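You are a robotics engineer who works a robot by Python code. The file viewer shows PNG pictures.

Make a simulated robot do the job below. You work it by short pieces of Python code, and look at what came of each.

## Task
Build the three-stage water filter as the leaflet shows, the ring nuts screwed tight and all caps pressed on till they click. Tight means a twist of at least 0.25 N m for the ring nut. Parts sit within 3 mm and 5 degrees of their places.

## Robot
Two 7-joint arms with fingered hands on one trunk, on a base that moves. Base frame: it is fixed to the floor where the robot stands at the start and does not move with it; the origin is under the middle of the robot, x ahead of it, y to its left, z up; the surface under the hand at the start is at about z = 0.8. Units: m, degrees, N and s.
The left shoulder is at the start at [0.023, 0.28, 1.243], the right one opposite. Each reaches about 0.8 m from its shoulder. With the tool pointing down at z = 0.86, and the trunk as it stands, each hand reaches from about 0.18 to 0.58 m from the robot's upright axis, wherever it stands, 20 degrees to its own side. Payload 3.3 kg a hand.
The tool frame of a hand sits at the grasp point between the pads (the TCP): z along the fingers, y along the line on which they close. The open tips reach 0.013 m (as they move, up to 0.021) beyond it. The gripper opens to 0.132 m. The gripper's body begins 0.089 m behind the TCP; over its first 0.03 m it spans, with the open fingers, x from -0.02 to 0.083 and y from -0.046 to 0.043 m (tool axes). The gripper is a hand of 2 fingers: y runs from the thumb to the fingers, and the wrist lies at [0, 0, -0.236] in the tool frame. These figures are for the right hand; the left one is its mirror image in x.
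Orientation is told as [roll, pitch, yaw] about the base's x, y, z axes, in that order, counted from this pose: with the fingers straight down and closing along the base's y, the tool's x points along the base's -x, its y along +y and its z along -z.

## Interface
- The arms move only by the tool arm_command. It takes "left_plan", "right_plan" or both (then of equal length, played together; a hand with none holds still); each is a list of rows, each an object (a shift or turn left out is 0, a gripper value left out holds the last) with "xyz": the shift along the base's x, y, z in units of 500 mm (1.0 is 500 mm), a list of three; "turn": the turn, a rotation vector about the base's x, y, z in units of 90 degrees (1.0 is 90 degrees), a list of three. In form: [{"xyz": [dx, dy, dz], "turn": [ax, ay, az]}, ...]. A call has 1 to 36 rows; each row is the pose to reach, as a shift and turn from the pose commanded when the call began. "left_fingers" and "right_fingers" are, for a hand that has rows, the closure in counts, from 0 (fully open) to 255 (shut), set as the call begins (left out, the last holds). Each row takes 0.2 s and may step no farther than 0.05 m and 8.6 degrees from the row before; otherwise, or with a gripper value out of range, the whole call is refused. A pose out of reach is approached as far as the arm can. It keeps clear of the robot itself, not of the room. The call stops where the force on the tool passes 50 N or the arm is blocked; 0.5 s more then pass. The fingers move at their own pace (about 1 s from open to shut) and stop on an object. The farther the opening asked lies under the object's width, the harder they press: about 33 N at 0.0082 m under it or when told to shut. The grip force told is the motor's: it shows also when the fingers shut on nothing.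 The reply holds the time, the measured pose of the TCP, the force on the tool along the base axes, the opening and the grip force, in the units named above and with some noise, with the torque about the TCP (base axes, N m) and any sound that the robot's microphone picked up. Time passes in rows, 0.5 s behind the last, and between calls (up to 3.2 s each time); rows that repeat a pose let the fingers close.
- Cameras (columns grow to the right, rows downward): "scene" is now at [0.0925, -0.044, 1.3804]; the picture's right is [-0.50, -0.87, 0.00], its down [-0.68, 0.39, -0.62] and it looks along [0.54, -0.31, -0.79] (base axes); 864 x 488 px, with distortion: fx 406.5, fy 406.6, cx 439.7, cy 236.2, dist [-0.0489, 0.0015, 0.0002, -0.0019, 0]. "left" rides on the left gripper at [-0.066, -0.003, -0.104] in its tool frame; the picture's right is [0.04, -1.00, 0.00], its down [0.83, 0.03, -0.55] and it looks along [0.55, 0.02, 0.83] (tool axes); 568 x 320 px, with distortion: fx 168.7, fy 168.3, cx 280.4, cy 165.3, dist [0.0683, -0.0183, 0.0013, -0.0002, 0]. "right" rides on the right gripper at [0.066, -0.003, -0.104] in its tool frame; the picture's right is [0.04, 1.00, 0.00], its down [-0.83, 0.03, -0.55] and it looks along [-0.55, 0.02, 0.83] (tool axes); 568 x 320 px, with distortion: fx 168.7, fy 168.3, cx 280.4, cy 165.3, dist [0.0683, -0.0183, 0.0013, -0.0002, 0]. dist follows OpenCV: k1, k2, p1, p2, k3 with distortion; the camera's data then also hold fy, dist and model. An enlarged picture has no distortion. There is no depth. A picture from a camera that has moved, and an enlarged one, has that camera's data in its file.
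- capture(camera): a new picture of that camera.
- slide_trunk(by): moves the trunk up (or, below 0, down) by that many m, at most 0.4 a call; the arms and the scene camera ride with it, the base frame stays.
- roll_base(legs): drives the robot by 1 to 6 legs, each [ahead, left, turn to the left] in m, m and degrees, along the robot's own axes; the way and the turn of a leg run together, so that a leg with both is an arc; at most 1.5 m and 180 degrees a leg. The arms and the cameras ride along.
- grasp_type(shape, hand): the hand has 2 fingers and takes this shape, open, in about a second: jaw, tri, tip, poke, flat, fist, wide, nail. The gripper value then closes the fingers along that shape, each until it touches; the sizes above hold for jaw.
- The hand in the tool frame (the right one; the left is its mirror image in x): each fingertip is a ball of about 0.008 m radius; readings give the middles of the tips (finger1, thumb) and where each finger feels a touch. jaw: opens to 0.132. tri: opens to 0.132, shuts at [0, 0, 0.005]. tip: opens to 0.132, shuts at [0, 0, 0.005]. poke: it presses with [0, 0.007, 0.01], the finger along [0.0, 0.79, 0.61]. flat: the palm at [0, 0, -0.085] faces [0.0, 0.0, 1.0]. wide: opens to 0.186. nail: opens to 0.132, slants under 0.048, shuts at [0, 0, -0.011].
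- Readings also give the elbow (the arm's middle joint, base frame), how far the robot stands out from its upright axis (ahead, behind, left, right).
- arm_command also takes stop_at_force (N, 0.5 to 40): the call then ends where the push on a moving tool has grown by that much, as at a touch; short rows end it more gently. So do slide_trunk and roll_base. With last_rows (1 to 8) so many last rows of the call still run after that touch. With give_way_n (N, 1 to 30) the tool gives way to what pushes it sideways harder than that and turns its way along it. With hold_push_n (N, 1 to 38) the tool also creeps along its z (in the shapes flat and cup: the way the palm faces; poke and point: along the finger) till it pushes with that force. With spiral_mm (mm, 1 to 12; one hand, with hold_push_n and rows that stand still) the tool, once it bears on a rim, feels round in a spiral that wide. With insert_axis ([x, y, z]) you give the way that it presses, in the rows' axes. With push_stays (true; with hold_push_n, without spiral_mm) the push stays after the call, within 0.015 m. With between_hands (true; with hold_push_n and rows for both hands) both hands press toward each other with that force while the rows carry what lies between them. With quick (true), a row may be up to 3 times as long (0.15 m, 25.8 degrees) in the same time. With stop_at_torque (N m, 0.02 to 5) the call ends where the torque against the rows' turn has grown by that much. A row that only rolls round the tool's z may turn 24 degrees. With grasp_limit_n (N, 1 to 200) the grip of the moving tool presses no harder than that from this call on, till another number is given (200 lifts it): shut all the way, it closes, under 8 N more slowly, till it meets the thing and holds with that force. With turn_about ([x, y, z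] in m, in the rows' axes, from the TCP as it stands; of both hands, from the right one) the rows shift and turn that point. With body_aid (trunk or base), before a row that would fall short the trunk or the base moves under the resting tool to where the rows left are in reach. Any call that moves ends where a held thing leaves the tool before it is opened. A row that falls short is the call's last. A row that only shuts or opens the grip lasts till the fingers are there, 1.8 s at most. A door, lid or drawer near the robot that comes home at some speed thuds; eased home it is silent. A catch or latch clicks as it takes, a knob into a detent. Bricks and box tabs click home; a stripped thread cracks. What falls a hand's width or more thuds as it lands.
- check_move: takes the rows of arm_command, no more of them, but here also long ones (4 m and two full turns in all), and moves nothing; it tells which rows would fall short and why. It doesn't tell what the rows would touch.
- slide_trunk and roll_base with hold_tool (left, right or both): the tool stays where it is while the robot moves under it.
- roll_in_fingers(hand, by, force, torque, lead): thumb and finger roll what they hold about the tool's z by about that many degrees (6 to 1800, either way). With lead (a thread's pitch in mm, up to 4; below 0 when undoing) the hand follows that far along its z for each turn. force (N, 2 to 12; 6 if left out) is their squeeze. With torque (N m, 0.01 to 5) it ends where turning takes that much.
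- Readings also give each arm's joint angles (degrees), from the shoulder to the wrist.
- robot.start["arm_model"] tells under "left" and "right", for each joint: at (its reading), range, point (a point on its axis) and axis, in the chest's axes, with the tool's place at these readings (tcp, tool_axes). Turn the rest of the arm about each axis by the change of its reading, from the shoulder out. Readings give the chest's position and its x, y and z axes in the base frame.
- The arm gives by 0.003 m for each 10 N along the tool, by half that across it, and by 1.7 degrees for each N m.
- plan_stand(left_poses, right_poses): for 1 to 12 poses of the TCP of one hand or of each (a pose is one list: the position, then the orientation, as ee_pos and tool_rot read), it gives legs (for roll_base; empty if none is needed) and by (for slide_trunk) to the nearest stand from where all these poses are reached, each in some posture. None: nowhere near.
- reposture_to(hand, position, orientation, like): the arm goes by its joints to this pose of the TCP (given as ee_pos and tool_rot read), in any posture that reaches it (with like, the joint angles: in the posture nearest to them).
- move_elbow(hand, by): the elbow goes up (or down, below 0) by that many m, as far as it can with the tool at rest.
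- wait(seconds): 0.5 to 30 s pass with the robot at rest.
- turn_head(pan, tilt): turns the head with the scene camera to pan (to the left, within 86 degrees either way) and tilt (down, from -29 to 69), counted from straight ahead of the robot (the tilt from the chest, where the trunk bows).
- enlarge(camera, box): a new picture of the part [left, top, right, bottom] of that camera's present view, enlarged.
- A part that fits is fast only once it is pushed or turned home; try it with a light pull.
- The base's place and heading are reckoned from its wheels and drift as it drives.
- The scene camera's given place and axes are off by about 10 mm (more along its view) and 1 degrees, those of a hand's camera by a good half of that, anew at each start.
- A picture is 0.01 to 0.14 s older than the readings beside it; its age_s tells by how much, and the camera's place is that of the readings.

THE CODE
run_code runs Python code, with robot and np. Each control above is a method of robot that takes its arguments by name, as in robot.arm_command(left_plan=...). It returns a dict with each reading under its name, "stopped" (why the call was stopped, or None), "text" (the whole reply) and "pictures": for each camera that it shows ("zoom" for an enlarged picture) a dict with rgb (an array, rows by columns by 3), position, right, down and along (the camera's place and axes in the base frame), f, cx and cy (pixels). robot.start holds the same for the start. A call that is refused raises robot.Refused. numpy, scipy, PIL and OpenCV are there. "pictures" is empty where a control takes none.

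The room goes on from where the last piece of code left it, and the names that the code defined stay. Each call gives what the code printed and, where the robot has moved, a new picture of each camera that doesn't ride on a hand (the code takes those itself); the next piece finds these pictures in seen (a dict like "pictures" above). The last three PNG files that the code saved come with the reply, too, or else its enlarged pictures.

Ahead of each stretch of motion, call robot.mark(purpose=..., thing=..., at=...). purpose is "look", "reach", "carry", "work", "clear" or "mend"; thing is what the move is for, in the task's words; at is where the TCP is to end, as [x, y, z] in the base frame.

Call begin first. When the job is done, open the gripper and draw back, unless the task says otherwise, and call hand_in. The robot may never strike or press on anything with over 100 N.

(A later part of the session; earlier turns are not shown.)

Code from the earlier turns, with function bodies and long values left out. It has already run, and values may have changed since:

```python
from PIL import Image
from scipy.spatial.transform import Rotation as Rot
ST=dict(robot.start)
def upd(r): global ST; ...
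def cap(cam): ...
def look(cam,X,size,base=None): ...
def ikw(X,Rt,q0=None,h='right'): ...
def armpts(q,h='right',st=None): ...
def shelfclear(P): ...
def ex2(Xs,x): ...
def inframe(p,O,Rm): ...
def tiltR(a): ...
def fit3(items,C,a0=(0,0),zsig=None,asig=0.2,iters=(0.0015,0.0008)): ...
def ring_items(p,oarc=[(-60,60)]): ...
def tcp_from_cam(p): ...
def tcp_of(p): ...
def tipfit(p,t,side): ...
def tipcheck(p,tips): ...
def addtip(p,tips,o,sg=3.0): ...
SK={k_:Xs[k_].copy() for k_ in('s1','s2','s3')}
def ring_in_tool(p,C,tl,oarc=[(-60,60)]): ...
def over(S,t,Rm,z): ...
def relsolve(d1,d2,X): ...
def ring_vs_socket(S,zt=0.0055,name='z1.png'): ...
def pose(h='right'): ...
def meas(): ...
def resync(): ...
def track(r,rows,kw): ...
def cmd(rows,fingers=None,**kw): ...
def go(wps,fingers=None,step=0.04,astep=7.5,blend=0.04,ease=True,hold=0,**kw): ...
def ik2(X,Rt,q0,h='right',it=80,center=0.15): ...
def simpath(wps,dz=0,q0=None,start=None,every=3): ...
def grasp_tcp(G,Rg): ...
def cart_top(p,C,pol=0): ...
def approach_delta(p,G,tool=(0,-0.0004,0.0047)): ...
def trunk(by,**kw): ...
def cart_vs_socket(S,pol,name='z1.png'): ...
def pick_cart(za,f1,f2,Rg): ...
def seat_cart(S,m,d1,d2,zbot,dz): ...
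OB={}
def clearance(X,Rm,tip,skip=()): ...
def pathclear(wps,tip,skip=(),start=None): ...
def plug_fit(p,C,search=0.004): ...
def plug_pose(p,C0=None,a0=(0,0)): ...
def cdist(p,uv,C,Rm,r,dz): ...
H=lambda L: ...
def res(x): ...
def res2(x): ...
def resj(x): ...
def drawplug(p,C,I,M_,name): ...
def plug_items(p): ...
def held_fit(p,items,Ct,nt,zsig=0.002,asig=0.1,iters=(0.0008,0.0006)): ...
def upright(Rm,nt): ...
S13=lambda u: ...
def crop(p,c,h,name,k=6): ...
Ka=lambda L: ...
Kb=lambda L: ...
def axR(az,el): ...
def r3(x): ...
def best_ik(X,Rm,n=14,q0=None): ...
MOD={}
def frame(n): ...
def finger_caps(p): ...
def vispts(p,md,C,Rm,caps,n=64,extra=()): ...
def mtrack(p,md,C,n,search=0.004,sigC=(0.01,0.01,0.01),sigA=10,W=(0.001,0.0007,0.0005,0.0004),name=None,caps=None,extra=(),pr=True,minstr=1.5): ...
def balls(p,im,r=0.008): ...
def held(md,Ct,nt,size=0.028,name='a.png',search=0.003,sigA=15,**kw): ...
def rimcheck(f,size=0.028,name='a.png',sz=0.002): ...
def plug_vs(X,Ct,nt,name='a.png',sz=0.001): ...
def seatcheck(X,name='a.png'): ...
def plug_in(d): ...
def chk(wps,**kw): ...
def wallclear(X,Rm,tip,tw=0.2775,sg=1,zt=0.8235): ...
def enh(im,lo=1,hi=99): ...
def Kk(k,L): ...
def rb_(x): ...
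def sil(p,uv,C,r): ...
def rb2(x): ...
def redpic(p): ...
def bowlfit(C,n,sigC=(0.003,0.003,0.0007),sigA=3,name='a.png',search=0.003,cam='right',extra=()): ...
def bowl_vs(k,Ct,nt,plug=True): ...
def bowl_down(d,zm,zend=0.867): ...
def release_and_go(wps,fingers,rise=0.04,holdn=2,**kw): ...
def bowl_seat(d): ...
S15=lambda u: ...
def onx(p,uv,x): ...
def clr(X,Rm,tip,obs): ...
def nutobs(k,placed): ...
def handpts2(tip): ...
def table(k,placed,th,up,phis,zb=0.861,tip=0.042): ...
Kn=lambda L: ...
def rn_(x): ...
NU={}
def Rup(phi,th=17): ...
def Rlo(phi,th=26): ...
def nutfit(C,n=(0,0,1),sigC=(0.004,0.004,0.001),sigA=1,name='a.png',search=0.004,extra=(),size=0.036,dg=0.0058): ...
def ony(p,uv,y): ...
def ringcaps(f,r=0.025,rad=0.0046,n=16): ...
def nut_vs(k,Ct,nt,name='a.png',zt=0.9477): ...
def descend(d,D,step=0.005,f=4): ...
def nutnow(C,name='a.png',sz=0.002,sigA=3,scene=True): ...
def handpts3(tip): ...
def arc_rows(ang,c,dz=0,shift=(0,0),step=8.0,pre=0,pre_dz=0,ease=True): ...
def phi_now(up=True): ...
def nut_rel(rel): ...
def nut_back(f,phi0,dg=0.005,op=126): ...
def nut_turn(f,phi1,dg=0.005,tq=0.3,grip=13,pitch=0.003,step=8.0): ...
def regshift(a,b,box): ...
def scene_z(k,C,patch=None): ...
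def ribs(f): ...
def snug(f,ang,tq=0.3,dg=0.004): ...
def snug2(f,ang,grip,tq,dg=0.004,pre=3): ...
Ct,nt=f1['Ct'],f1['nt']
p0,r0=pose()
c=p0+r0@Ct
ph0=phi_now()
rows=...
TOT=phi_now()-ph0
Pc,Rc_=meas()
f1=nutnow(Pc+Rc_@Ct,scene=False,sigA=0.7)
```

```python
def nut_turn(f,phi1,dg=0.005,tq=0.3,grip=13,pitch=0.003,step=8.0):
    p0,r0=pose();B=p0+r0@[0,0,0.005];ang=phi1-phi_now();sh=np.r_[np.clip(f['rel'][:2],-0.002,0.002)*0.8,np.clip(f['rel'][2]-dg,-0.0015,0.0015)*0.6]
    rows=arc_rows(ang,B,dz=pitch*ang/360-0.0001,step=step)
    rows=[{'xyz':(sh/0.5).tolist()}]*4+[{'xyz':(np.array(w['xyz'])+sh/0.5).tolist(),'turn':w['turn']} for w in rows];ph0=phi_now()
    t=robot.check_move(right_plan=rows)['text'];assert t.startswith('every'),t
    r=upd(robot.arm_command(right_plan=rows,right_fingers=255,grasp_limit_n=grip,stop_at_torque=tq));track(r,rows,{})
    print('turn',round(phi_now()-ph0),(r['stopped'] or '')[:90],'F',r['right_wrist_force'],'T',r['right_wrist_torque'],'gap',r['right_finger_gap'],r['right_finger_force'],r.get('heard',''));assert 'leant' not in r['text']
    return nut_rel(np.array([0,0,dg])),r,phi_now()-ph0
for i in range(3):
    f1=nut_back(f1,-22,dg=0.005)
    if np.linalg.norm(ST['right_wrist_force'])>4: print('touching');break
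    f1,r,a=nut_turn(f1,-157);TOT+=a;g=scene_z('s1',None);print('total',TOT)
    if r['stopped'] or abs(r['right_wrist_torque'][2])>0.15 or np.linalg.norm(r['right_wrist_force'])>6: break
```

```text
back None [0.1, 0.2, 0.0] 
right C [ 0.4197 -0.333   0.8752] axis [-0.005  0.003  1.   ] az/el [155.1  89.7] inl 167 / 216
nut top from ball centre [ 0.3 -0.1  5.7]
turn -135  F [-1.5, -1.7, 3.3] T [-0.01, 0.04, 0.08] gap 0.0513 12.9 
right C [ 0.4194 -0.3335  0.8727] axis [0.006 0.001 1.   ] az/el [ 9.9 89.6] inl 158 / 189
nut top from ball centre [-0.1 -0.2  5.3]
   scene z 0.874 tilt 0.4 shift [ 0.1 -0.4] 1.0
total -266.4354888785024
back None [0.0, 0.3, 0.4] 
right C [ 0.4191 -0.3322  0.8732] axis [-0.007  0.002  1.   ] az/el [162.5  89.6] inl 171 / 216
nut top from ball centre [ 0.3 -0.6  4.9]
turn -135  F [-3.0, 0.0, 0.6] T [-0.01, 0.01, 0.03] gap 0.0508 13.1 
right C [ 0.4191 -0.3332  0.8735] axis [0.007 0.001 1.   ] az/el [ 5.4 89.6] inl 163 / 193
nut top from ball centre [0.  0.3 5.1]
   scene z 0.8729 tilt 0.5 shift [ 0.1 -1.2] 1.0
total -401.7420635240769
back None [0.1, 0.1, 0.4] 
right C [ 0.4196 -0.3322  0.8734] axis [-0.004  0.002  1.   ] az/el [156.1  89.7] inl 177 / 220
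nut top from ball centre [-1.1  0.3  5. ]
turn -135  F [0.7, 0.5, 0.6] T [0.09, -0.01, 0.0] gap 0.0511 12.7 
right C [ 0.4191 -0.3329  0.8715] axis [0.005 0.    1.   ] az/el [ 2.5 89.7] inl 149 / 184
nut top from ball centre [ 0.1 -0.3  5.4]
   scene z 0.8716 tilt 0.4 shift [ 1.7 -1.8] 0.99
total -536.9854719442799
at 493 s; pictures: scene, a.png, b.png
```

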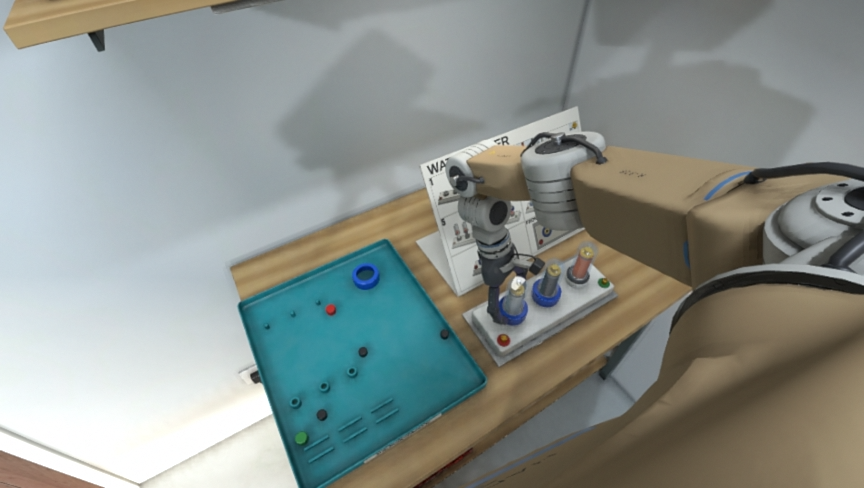

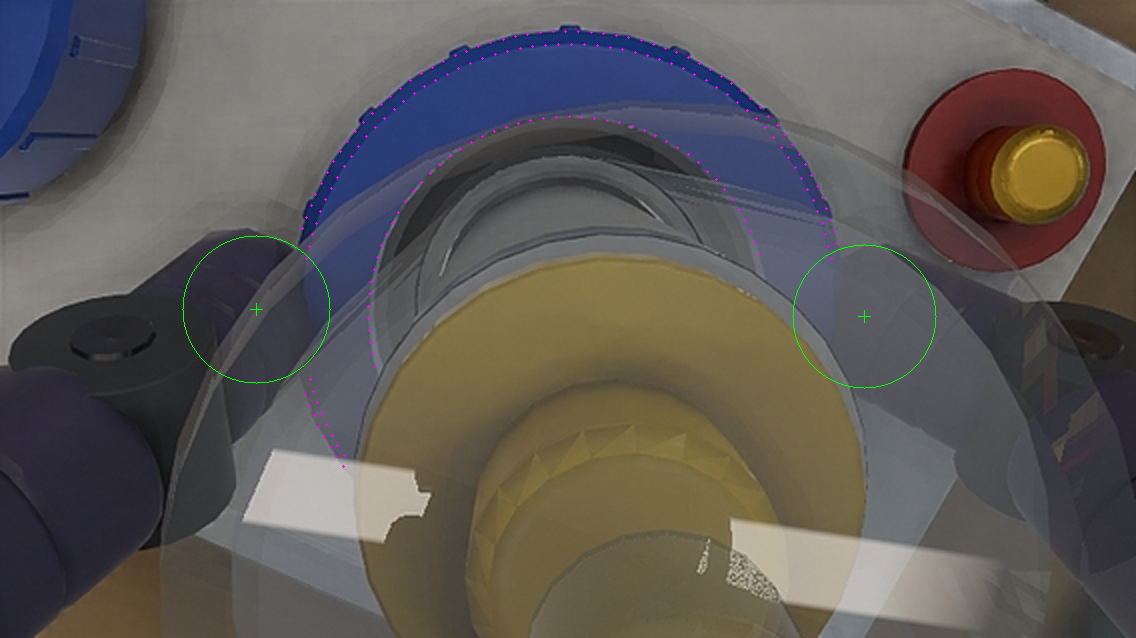

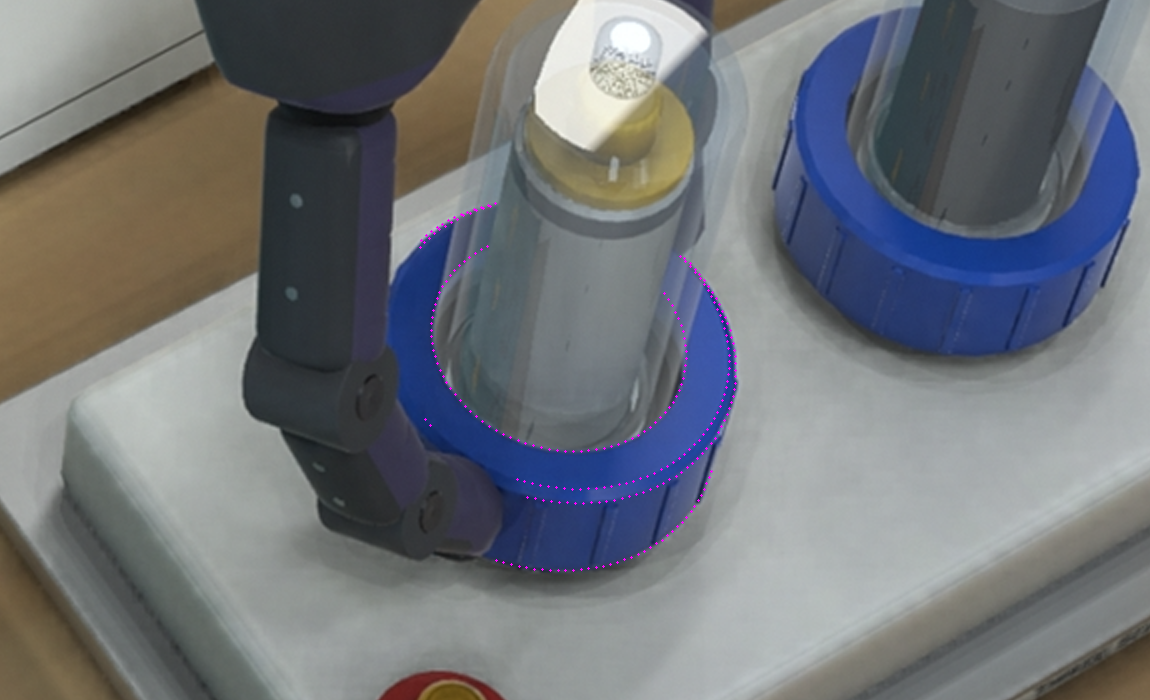

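```python
for i in range(4):
    dg=0.0045 if i<2 else 0.004
    f1=nut_back(f1,-23,dg=dg)
    if np.linalg.norm(ST['right_wrist_force'])>4: print('touching');break
    f1,r,a=nut_turn(f1,-156,dg=dg);TOT+=a;g=scene_z('s1',None);print('total',TOT)
    if r['stopped'] or abs(r['right_wrist_torque'][2])>0.15 or np.linalg.norm(r['right_wrist_force'])>6: break
```

```text
back None [-0.5, -0.4, -0.5] 
right C [ 0.4197 -0.3328  0.8718] axis [-0.006  0.003  1.   ] az/el [157.2  89.6] inl 170 / 219
nut top from ball centre [-0.   0.6  3.3]
turn -133  F [0.7, 1.8, 0.5] T [0.03, 0.04, 0.07] gap 0.051 13.4 
right C [ 0.4194 -0.3334  0.8707] axis [0.007 0.002 1.   ] az/el [13.  89.6] inl 158 / 188
nut top from ball centre [ 0.4 -0.6  4.6]
   scene z 0.8706 tilt 0.4 shift [ 1.5 -1.1] 0.99
total -669.9711109886016
back None [-0.5, -0.2, -0.3] 
right C [ 0.4192 -0.3322  0.8709] axis [-0.006  0.003  1.   ] az/el [156.4  89.6] inl 159 / 214
nut top from ball centre [1.5 0.4 4.4]
turn -133  F [-2.3, -1.7, 1.6] T [0.02, 0.02, 0.03] gap 0.051 12.7 
right C [ 0.4191 -0.3323  0.8699] axis [0.007 0.002 1.   ] az/el [13.7 89.6] inl 161 / 187
nut top from ball centre [-0.2 -0.2  5.2]
   scene z 0.8695 tilt 0.4 shift [ 0.2 -1.4] 0.99
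total -802.8968319454632
back None [0.5, -0.2, -0.5] 
right C [ 0.4175 -0.3326  0.8693] axis [-0.006  0.002  1.   ] az/el [163.2  89.6] inl 175 / 220
nut top from ball centre [-0.9 -0.1  3.9]
turn -133  F [-1.7, 2.3, 0.5] T [0.01, 0.03, 0.03] gap 0.0519 13.1 
right C [ 0.4202 -0.3333  0.8679] axis [0.007 0.002 1.   ] az/el [18.2 89.6] inl 168 / 189
nut top from ball centre [0.  0.  4.4]
   scene z 0.8683 tilt 0.5 shift [ 0.9 -1.6] 0.99
total -936.069564477475
back None [-0.1, -0.3, 0.0] 
right C [ 0.4189 -0.334   0.8689] axis [-0.007  0.003  1.   ] az/el [156.9  89.6] inl 171 / 217
nut top from ball centre [ 0.3 -0.2  3.6]
turn -133  F [-3.0, -0.2, 0.6] T [-0.01, 0.0, 0.02] gap 0.0514 13.2 
right C [ 0.42   -0.3326  0.8675] axis [0.006 0.001 1.   ] az/el [11.8 89.6] inl 159 / 183
nut top from ball centre [-0.1  0.1  4.1]
   scene z 0.8673 tilt 0.5 shift [ 0.3 -0.9] 1.0
total -1068.9435705794042
at 534 s; pictures: scene, a.png, b.png
```

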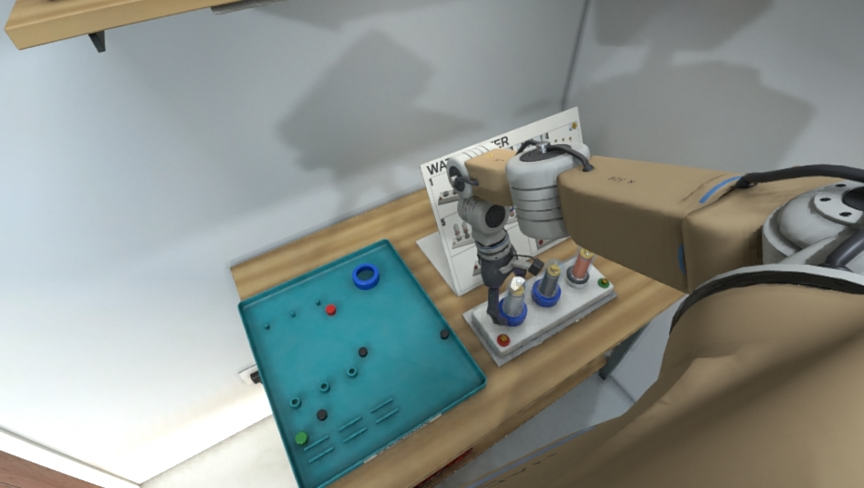

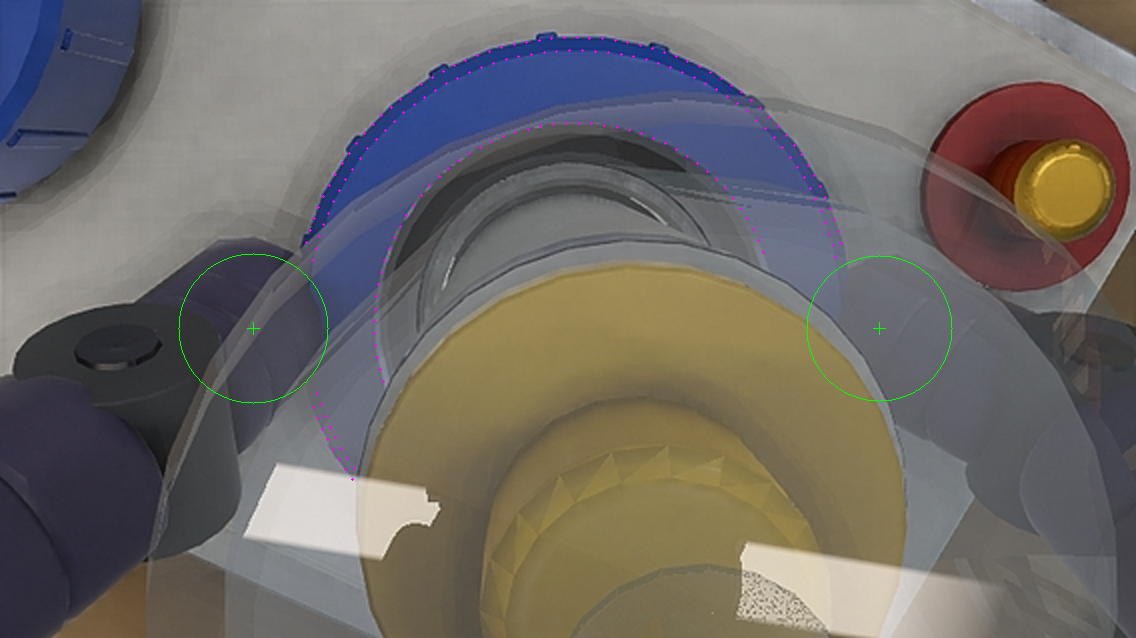

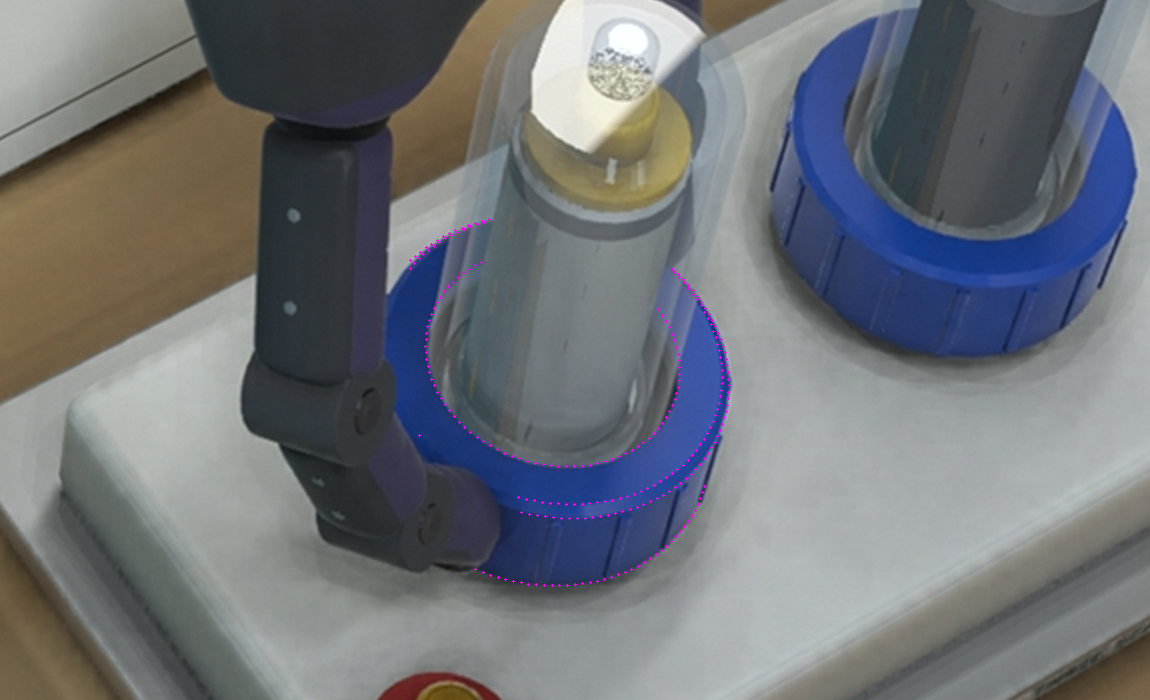

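```python
f1=nut_back(f1,-50,dg=0.0043)
rb0=ribs(f1)
f1,r,a=nut_turn(f1,-138,dg=0.0043,tq=0.38,grip=22,step=3.0);TOT+=a;g=scene_z('s1',None);print('total',TOT,'slip',round((ribs(f1)-rb0+12)%24-12,1))
```

```text
back None [0.4, 0.6, 0.9] 
right C [ 0.4192 -0.3329  0.8667] axis [-0.004  0.004  1.   ] az/el [136.7  89.7] inl 174 / 220
nut top from ball centre [-0.1  0.5  4.3]
turn -44 stopped in row 21 (right hand): the torque grew by the amount asked; the commanded pose is F [2.4, -0.5, 1.1] T [0.0, 0.02, 0.24] gap 0.0516 22.2 
right C [ 0.4193 -0.3327  0.8662] axis [0.003 0.007 1.   ] az/el [65.2 89.6] inl 161 / 185
nut top from ball centre [0.3 0.4 4.7]
   scene z 0.8668 tilt 0.3 shift [ 0.8 -0.6] 0.99
total -1112.6546819428577 slip -1.3
at 544 s; pictures: scene, a.png, b.png
```

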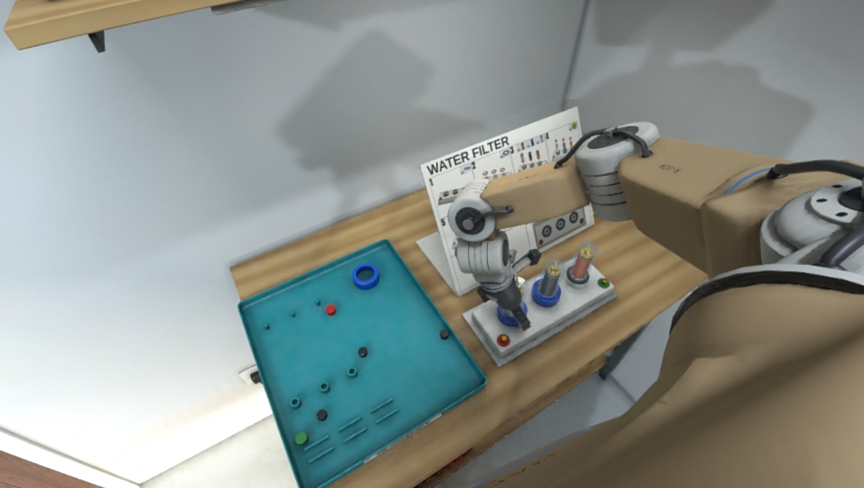

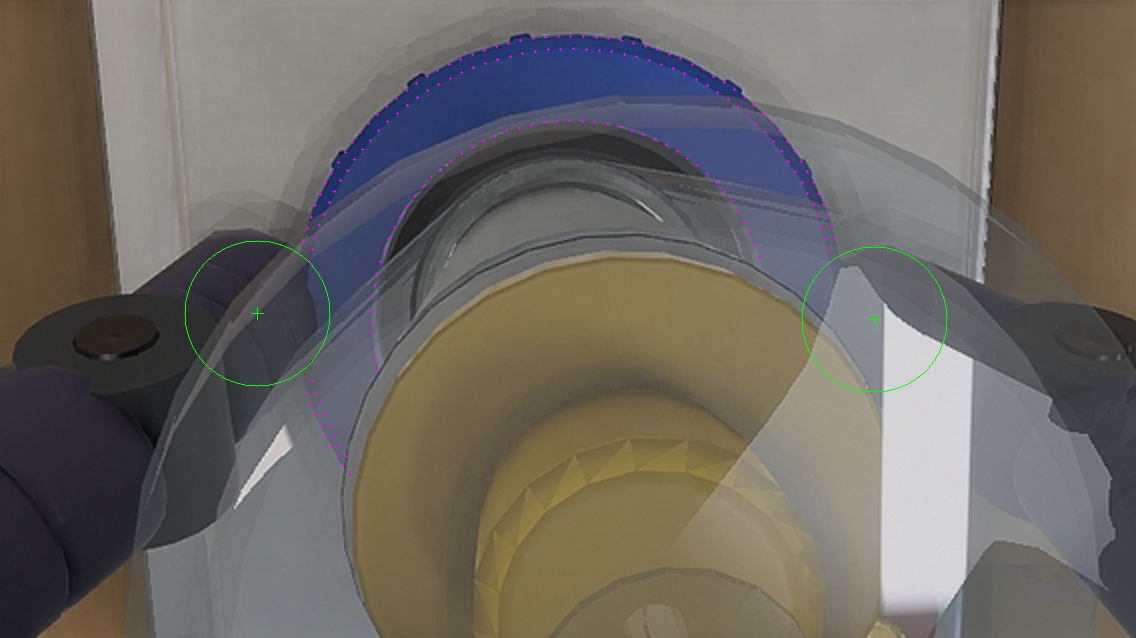

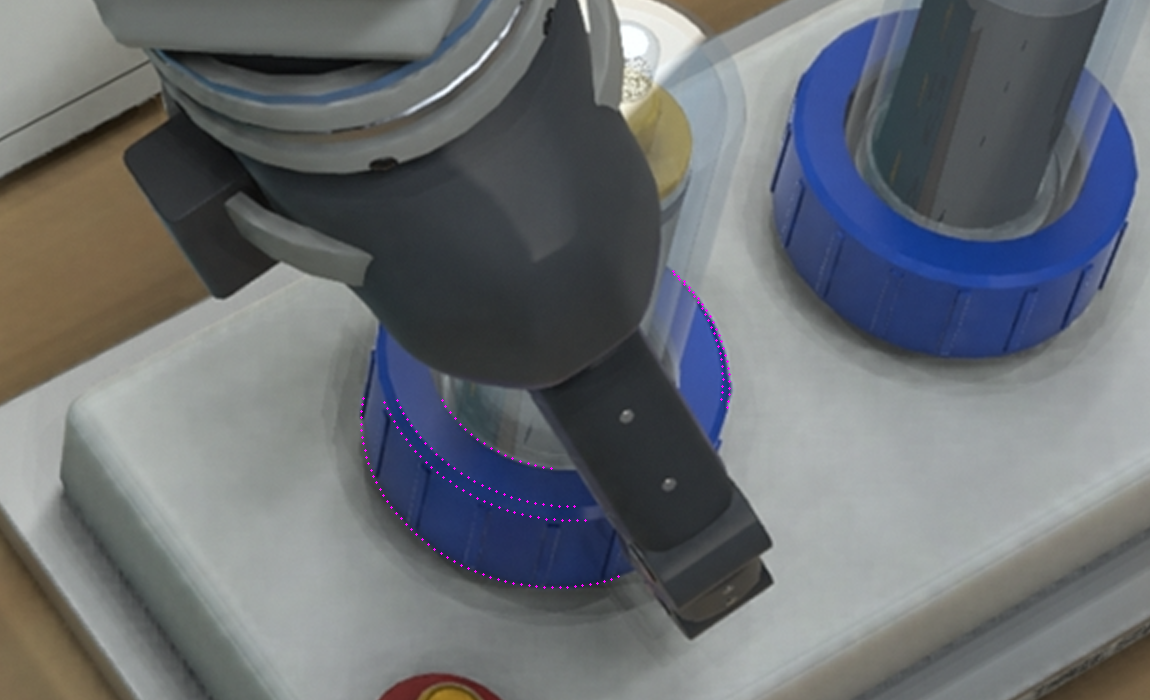

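```python
rb0=ribs(f1);f1,r=snug(f1,-2.5,tq=0.25,dg=0.0045);print('slip',round((ribs(f1)-rb0+12)%24-12,1))
```

```text
snug -2.6  F [1.5, -1.5, 0.4] T [0.0, 0.02, 0.43] gap 0.0517 22.3 
right C [ 0.4183 -0.3314  0.867 ] axis [0.003 0.007 1.   ] az/el [68.2 89.6] inl 153 / 187
nut top from ball centre [0.1 0.4 4.4]
ribs -10.42
slip 1.1
at 545 s; pictures: scene, a.png
```

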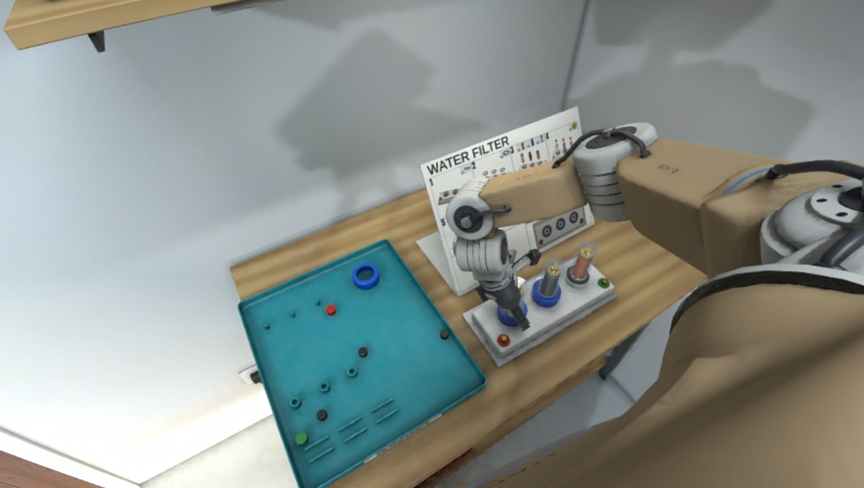

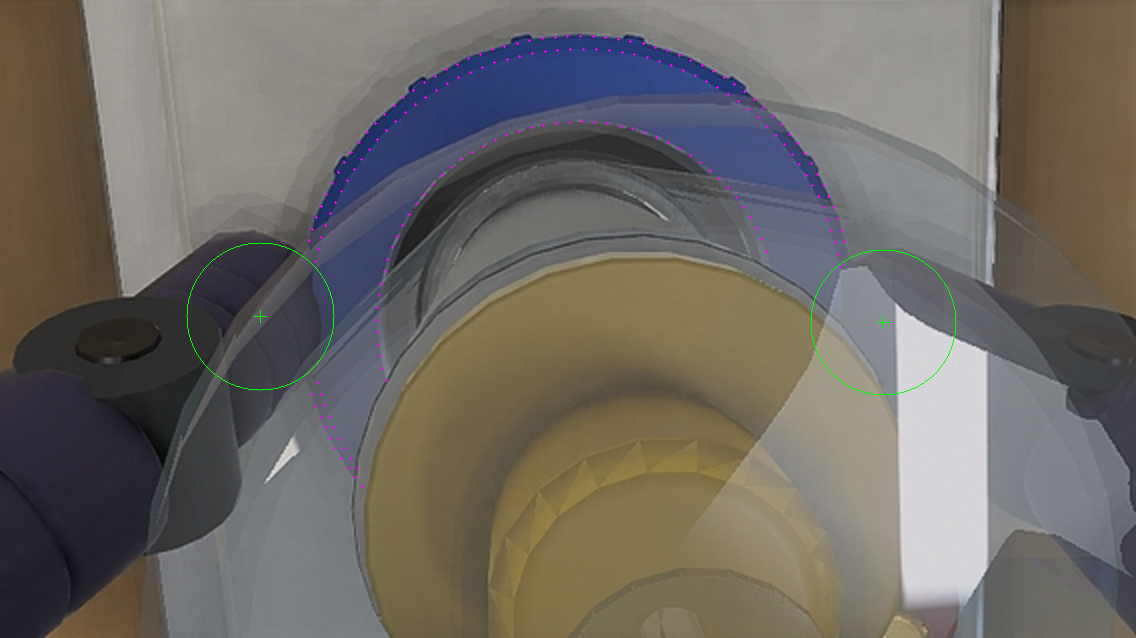

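```python
OB.pop('nmid')
p0,r0=pose();robot.mark(purpose='clear',thing='white stage ring nut',at=(p0+[0,0,0.115]).tolist())
rows=[{'xyz':[0,0,0]}]+[{'xyz':[0,0,z_/0.5]} for z_ in(0.004,0.018,0.04,0.066,0.092,0.115)]
cmd(rows,fingers=112,grasp_limit_n=200)
X=NU['nfar'];f=mtrack(look('scene',X,0.02),MOD['nut'],X,[0,0,1],search=0.005,sigC=(0.01,0.01,0.0003),sigA=1,caps=[])
G=f['C']+[-0.001,-0.0005,-0.005];p0,r0=pose()
for phi in(5,-10,-25):
  for dz in(-0.18,-0.22,-0.26):
    Rg=Rup(phi,18.5);Xg=grasp_tcp(G,Rg)
    q,e,ea,mg=ikw(Xg-[0,0,dz],Rg,[85,15,-125,30,-55,10,-115])
    t=robot.check_move(right_plan=[{'xyz':((Xg-[0,0,dz]-p0)/0.5).tolist(),'turn':(Rot.from_matrix(Rg@r0.T).as_rotvec(degrees=True)/90).tolist()}])['text']
    print(phi,dz,q.astype(int),e,mg,'shelf up',round(shelfclear(armpts(q)),3),t[:50].replace('\n',' '))
```

```text
t 547.7  | ee_pos=[0.4185, -0.3317, 0.9807] tool_rot=[0.0, 21.1, 65.6] wrist_force=[-0.2, -1.1, 0.4] wrist_torque=[0.03, -0.02, 0.03] finger_gap=0.0737 finger_force=0.2 fingertips=[[0.0003, 0.0451, 0.0051], [-0.0002, -0.0457, 0.0039]] joint angles=[83.5, 43.0, -113.7, 97.7, -82.7, -16.1, -18.5]
scene C [ 0.7294 -0.2151  0.8268] axis [ 0.009 -0.008  1.   ] az/el [-41.9  89.3] inl 452 / 486
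5 -0.18 [  82    1 -130   24  -47   20 -137] 0.0 17 shelf up 0.122 every row is in reach right fingertips at the last
5 -0.22 [  88    5 -120   31  -55   13 -142] 0.0 27 shelf up 0.078 every row is in reach right fingertips at the last
5 -0.26 [  93    7 -119   37  -58   13 -140] 0.0 25 shelf up 0.037 every row is in reach right fingertips at the last
-10 -0.18 [  82   -4 -146   20  -43   29 -112] 0.0 1 shelf up 0.132 every row is in reach right fingertips at the last
-10 -0.22 [  88   -1 -132   25  -54   21 -122] 0.0 15 shelf up 0.084 every row is in reach right fingertips at the last
-10 -0.26 [  93    1 -126   30  -60   18 -124] 0.0 20 shelf up 0.041 every row is in reach right fingertips at the last
-25 -0.18 [  82   -9 -147   17  -36   42  -83] 0.102 0 shelf up 0.121 right hand would fall short: row 1 (row 1: joint 3
-25 -0.22 [  86   -8 -147   19  -47   38  -93] 0.049 0 shelf up 0.093 right hand would fall short: row 1 (row 1: joint 3
-25 -0.26 [  91   -7 -147   22  -54   35 -100] 0.0116 0 shelf up 0.057 every row is in reach right fingertips at the last
at 548 s; pictures: scene, 1436_zoom.png
```

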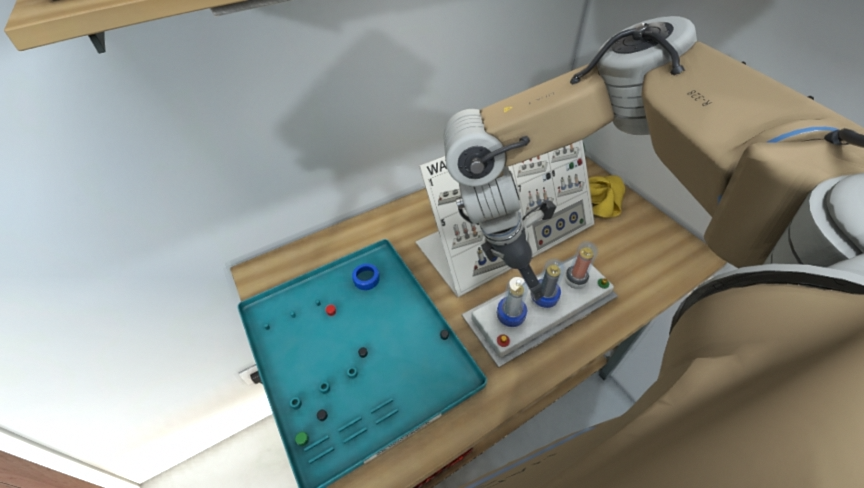

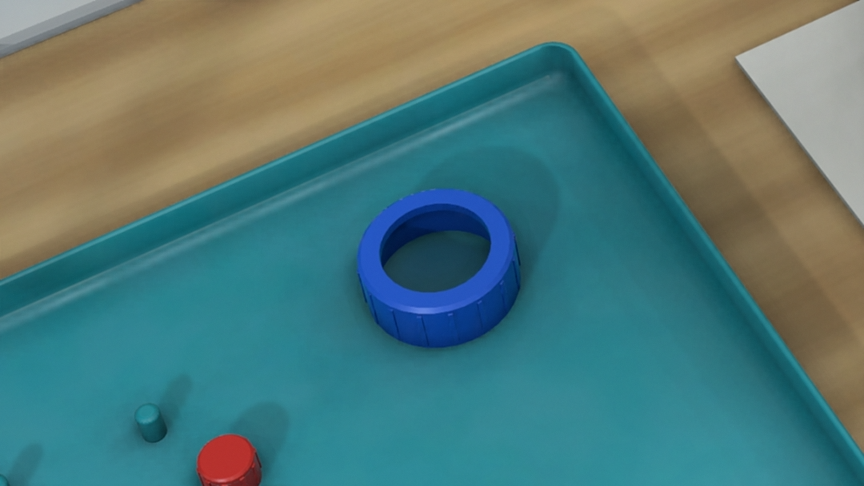

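```python
Rg=Rup(3,18.5);Xg=grasp_tcp(G,Rg);p0,r0=pose()
Xw=np.array([0.665,-0.2,1.055])
wps=[(p0+[0.04,0.03,0.02],Rup(-85,21)),(Xw,Rg)]
q=simpath(wps,every=5);print(chk(wps))
robot.mark(purpose='reach',thing='third ring nut',at=Xg.tolist())
go(wps,blend=0.03)
print('shelf',shelfclear(armpts(ST['right_joint angles'])))
trunk(-0.18)
p0,r0=pose();wps=[(Xg+[-0.004,0.001,0.035],Rg),(Xg,Rg)]
print(pathclear(wps,0.045,skip=('nfar',)))
go(wps,step=0.03,blend=0.015)
f1=nutfit(f['C'],size=0.075,dg=0.0055)
```

```text
0 [ 0.432 -0.322  0.988] [  94   36 -130   98  -72   -9  -17] 0.0 m 12 shelf 0.18
5 [ 0.525 -0.269  1.019] [  98   26 -128   95  -69  -11  -48] 0.0 m 15 shelf 0.15
10 [ 0.609 -0.227  1.041] [  96   24 -120   85  -63  -11  -92] 0.0 m 21 shelf 0.111
14 [ 0.665 -0.2    1.055] [  94   22 -115   71  -58   -4 -125] 0.0 m 26 shelf 0.079
every row is in reach
t 551.2  | ee_pos=[0.6648, -0.2007, 1.0554] tool_rot=[-0.2, 18.5, 164.8] wrist_force=[0.0, -1.1, -0.4] wrist_torque=[0.03, -0.01, -0.02] finger_gap=0.0737 finger_force=0.0 fingertips=[[0.0003, 0.0451, 0.0051], [-0.0002, -0.0457, 0.0039]] joint angles=[100.3, 19.9, -125.5, 75.8, -51.9, 0.4, -117.2]
shelf 0.08399907626726894
t 553.9  | ee_pos=[0.6645, -0.1998, 0.876] tool_rot=[-0.1, 18.4, 165.0] wrist_force=[0.0, 0.4, -0.2] wrist_torque=[-0.01, -0.01, -0.02] finger_gap=0.0737 finger_force=0.1 fingertips=[[0.0003, 0.0451, 0.0051], [-0.0002, -0.0457, 0.0039]] joint angles=[96.5, 22.3, -115.8, 74.8, -58.3, -4.8, -121.9]
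(0.0332, 'red')
t 555.9  | ee_pos=[0.7281, -0.2154, 0.8245] tool_rot=[-0.2, 18.1, 165.4] wrist_force=[-0.8, -0.3, 0.2] wrist_torque=[-0.01, -0.05, 0.01] finger_gap=0.0737 finger_force=0.1 fingertips=[[0.0003, 0.0451, 0.0051], [-0.0002, -0.0457, 0.0039]] joint angles=[85.0, 4.3, -125.4, 30.0, -49.3, 15.1, -137.0]
right C [ 0.7281 -0.2159  0.8283] axis [0.003 0.003 1.   ] az/el [46.1 89.8] inl 445 / 465
in tool [ 0.7  0.2 -3.1] [ 0.316 -0.005 -0.949] d [-1.9  0.2  2.4]
at 556 s; pictures: scene, a.png
```

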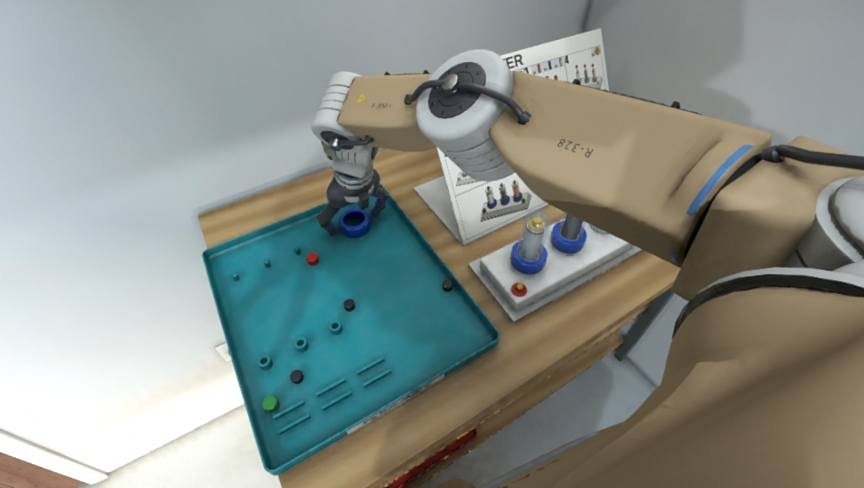

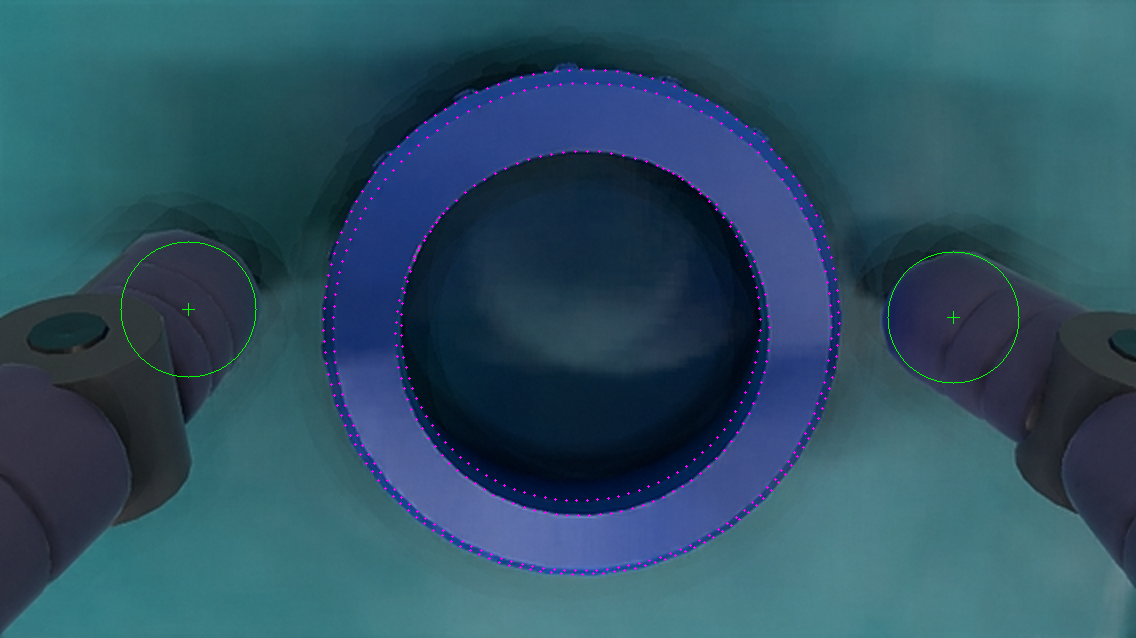

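```python
cmd([{'xyz':(f1['d']*[0.7,0.7,0.8]/0.5).tolist()}]*4,fingers=255,grasp_limit_n=13)
assert 0.049<ST['right_finger_gap']<0.06
robot.mark(purpose='carry',thing='ring nut over the orange stage bowl',at=[0.361,-0.499,0.874])
p0,r0=pose();Xw=np.array([0.56,-0.225,0.885])
wps=[(p0+[0,0,0.035],None),(Xw,Rup(-40,18.5))]
go(wps,step=0.03,blend=0.02)
Pc,Rc_=meas();f1=nutfit(Pc+Rc_@np.array([0.0015,0,-0.001]),size=0.075,sigA=5,sigC=(0.003,0.003,0.003))
Ct,nt=f1['Ct'],f1['nt']
q=ST['right_joint angles'];print('shelf after rise',shelfclear(armpts(q)+[0,0,0.11]))
Rg=Rup(-50,18.3);Xh=np.r_[SK['s3'][:2],0.976]-Rg@Ct
w2=[(Xh+[0.04,0.05,0.024],Rg),(Xh,Rg),(Xh-[0,0,0.11],Rg)]+[(grasp_tcp(np.r_[SK['s3'][:2],0.861],Rup(ph_,18)),Rup(ph_,18)) for ph_ in(-80,-110,-137)]
q=simpath(w2,dz=0.11,start=(pose()[0]+[0,0,0.11],pose()[1]))
```

```text
t 557.2  | ee_pos=[0.7268, -0.2158, 0.8272] tool_rot=[-0.2, 18.2, 165.3] wrist_force=[-0.1, -1.1, 0.5] mean force=[-0.07, 0.21, 0.14] wrist_torque=[0.0, 0.0, 0.04] finger_gap=0.053 finger_force=12.8 fingertips=[[-0.0002, 0.035, 0.0055], [0.0003, -0.0352, 0.0047]] touch=[[0.0, 0.0296, 0.0062], [0.001, -0.0272, 0.0049]] joint angles=[85.7, 5.7, -124.2, 32.9, -49.8, 13.3, -136.7]
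t 560.1  | ee_pos=[0.5609, -0.2264, 0.8844] tool_rot=[0.0, 18.3, 122.5] wrist_force=[0.0, 0.0, -0.3] wrist_torque=[0.01, -0.01, 0.01] finger_gap=0.0504 finger_force=12.9 fingertips=[[0.0, 0.034, 0.0052], [-0.0001, -0.0343, 0.0043]] touch=[[0.0002, 0.029, 0.0041], [-0.0002, -0.0268, 0.0051]] joint angles=[102.7, 25.9, -119.0, 99.1, -73.6, -9.7, -61.2]
right C [ 0.5604 -0.2273  0.8863] axis [ 0.006 -0.002  1.   ] az/el [-20.2  89.6] inl 405 / 432
in tool [ 1.6  0.1 -0.4] [ 0.32  -0.003 -0.947] d [-0.2  0.1 -0.1]
shelf after rise 0.16338971077799164
0 [ 0.549 -0.241  0.995] [ 107   27 -127  102  -67   -8  -60] 0.0 m 17 shelf 0.169
3 [ 0.482 -0.335  0.997] [ 109   50 -128  113  -70  -15  -68] 0.0 m 14 shelf 0.184
6 [ 0.414 -0.429  0.998] [ 110   73 -124  112  -74  -19  -87] 0.0 m 10 shelf 0.208
9 [ 0.361 -0.497  0.951] [  79   87  -99  102  -63  -22 -110] 0.0 m 21 shelf 0.265
12 [ 0.361 -0.498  0.866] [  57   78  -92   90  -48  -24 -109] 0.0 m 36 shelf 0.321
15 [ 0.361 -0.498  0.866] [  66   71 -101   84  -57  -22  -84] 0.0 m 27 shelf 0.3
18 [ 0.362 -0.498  0.866] [  75   64 -111   75  -62  -14  -60] 0.0 m 22 shelf 0.283
21 [ 0.362 -0.498  0.866] [  77   57 -117   63  -65   -3  -42] 0.0 m 19 shelf 0.268
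24 [ 0.362 -0.499  0.866] [  77   51 -120   51  -67    8  -32] 0.0 m 17 shelf 0.26
at 560 s; pictures: scene, a.png
```

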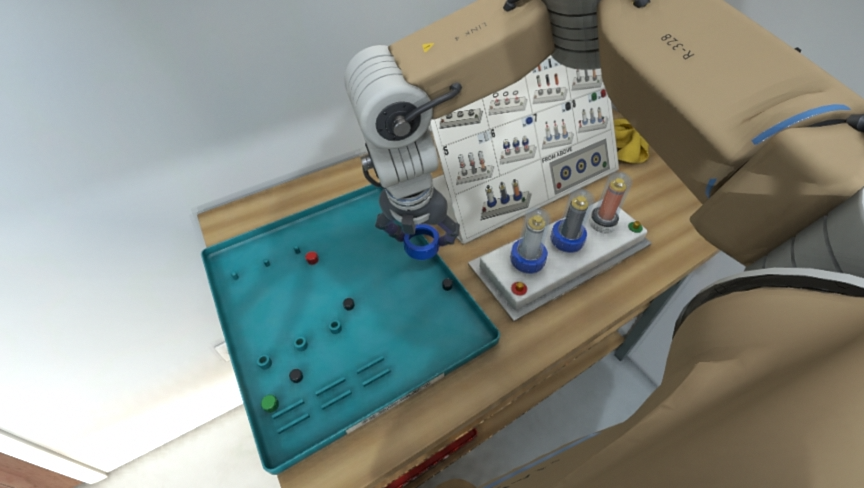

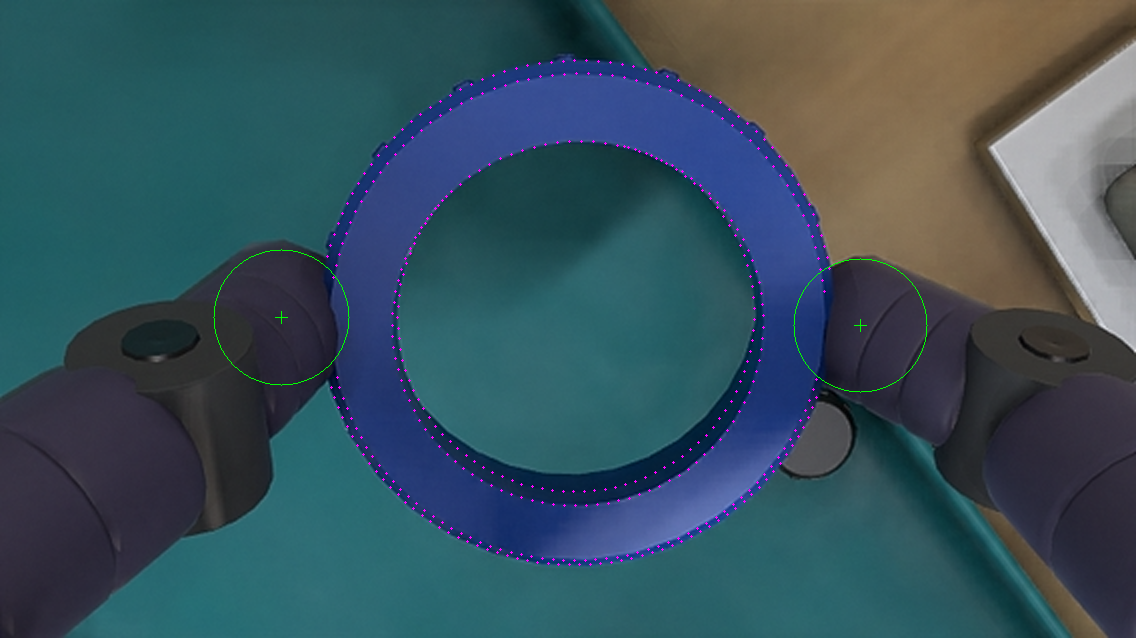

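```python
trunk(0.125)
Rg=Rup(-66,18.3);Xh=np.r_[SK['s3'][:2]+[0.0012,0.0005],0.976]-Rg@Ct
wps=[(Xh+[0.006,0.008,0.024],Rg),(Xh,Rg)]
go(wps,step=0.035,blend=0.02)
def nut_vs(k,Ct,nt,name='a.png',zt=0.9477,rel=None):
    p=cap('right');Pc,Rc_=tcp_of(p);za=look('right',Pc+Rc_@Ct-[0,0,0.008],0.068,p);Pc,Rc_=tcp_of(za)
    f=mtrack(za,MOD['nut'],Pc+Rc_@Ct,Rc_@nt,search=0.002,sigC=(0.002,)*3,sigA=2,minstr=1.2);f['Ct']=Rc_.T@(f['C']-Pc);f['nt']=Rc_.T@f['n']
    h=mtrack(za,MOD['plugin'],np.r_[SK[k][:2],0.932],[0,0,1],search=0.004,sigC=(0.003,0.003,0.0007),sigA=0.5,extra=ringcaps(f) if f['C'][2]>0.932 else (),minstr=1.0)
    g=mtrack(za,MOD['btop'],h['C']+([0,0,0.0152] if rel is None else rel),[0,0,1],search=0.0025 if rel is None else 0,sigC=(0.002,0.002,0.0005),sigA=0.3,extra=ringcaps(f) if f['C'][2]>zt else (),minstr=1.0)
    im=f['im'].copy();im[(g['im']==[255,0,255]).all(2)]=(0,255,0);im[(h['im']==[255,0,255]).all(2)]=(255,0,0);Image.fromarray(im).save(name)
    print('nut to bowl top',((g['C']-f['C'])*1e3).round(1),'to plug',((h['C']-f['C'])*1e3).round(1),'bowl-plug',((g['C']-h['C'])*1e3).round(1));return g['C']-f['C'],f,g,h
d,f1,g,h=nut_vs('s3',Ct,nt);BP=g['C']-h['C']
```

```text
t 562.2  | ee_pos=[0.5613, -0.225, 1.0089] tool_rot=[0.0, 18.3, 122.6] wrist_force=[0.1, -0.1, -1.0] wrist_torque=[0.0, 0.02, 0.02] finger_gap=0.0504 finger_force=12.7 fingertips=[[0.0, 0.034, 0.0052], [-0.0001, -0.0343, 0.0043]] touch=[[0.0006, 0.0293, 0.0049], [0.0001, -0.0274, 0.0044]] joint angles=[92.8, 28.6, -104.8, 95.8, -83.7, -15.9, -65.5]
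t 565.6  | ee_pos=[0.3616, -0.4981, 0.9755] tool_rot=[0.0, 18.6, 96.2] wrist_force=[-0.8, -0.7, 0.2] wrist_torque=[0.0, 0.01, -0.02] finger_gap=0.0503 finger_force=12.9 fingertips=[[0.0, 0.034, 0.0052], [-0.0001, -0.0343, 0.0043]] touch=[[0.0005, 0.0282, 0.0049], [-0.0004, -0.0271, 0.0049]] joint angles=[106.1, 79.9, -128.3, 100.8, -67.9, -20.1, -87.4]
right C [ 0.3612 -0.4995  0.9767] axis [-0.001 -0.001  1.   ] az/el [-124.7   89.9] inl 394 / 432
right C [ 0.3621 -0.4986  0.932 ] axis [0.    0.002 1.   ] az/el [82.5 89.9] inl 147 / 162
right C [ 0.3626 -0.4993  0.9465] axis [-0.  0.  1.] az/el [131.8  90. ] inl 123 / 186
nut to bowl top [  1.4   0.2 -30.2] to plug [  1.    1.  -44.7] bowl-plug [ 0.5 -0.8 14.5]
at 566 s; pictures: scene, a.png
```

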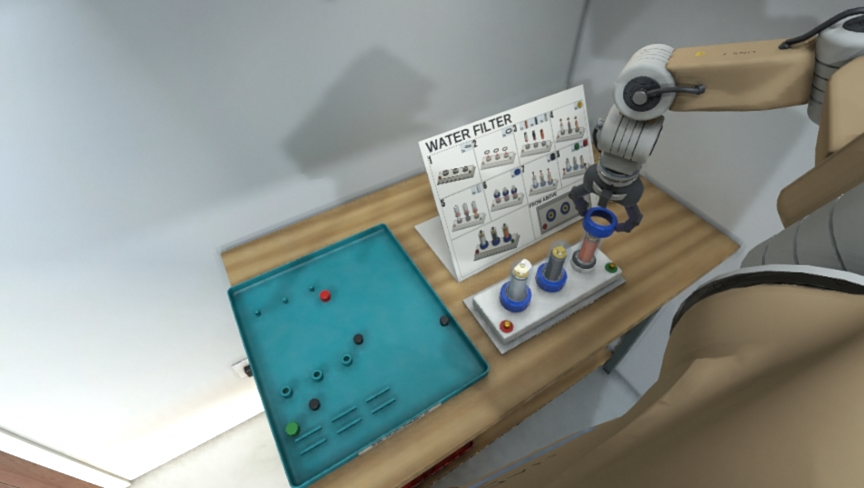

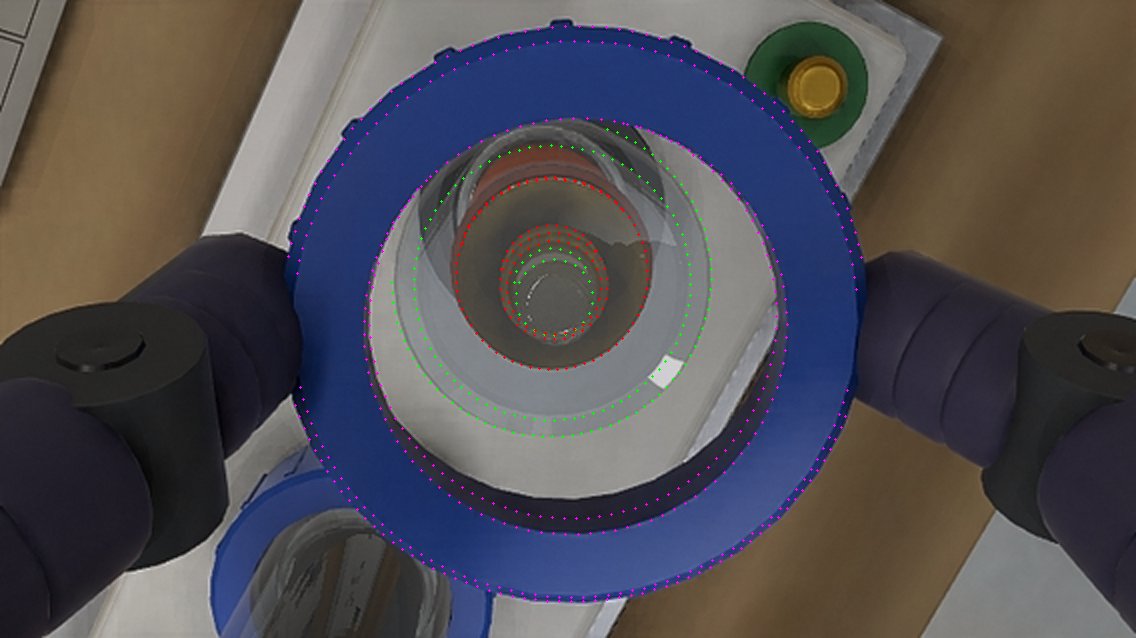

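```python
import inspect
print(d, BP, Ct, nt)
print(pose())
```

```text
[ 0.0014  0.0002 -0.0302] [ 0.0005 -0.0008  0.0145] [ 0.0016  0.0001 -0.0004] [ 0.32   -0.0031 -0.9474]
(array([ 0.3619, -0.4976,  0.9752]), array([[ 0.1055, -0.9938,  0.0352],
       [-0.943 , -0.1112, -0.3136],
       [ 0.3156, -0.0001, -0.9489]]))
at 566 s; pictures: none, as the robot has not moved
```

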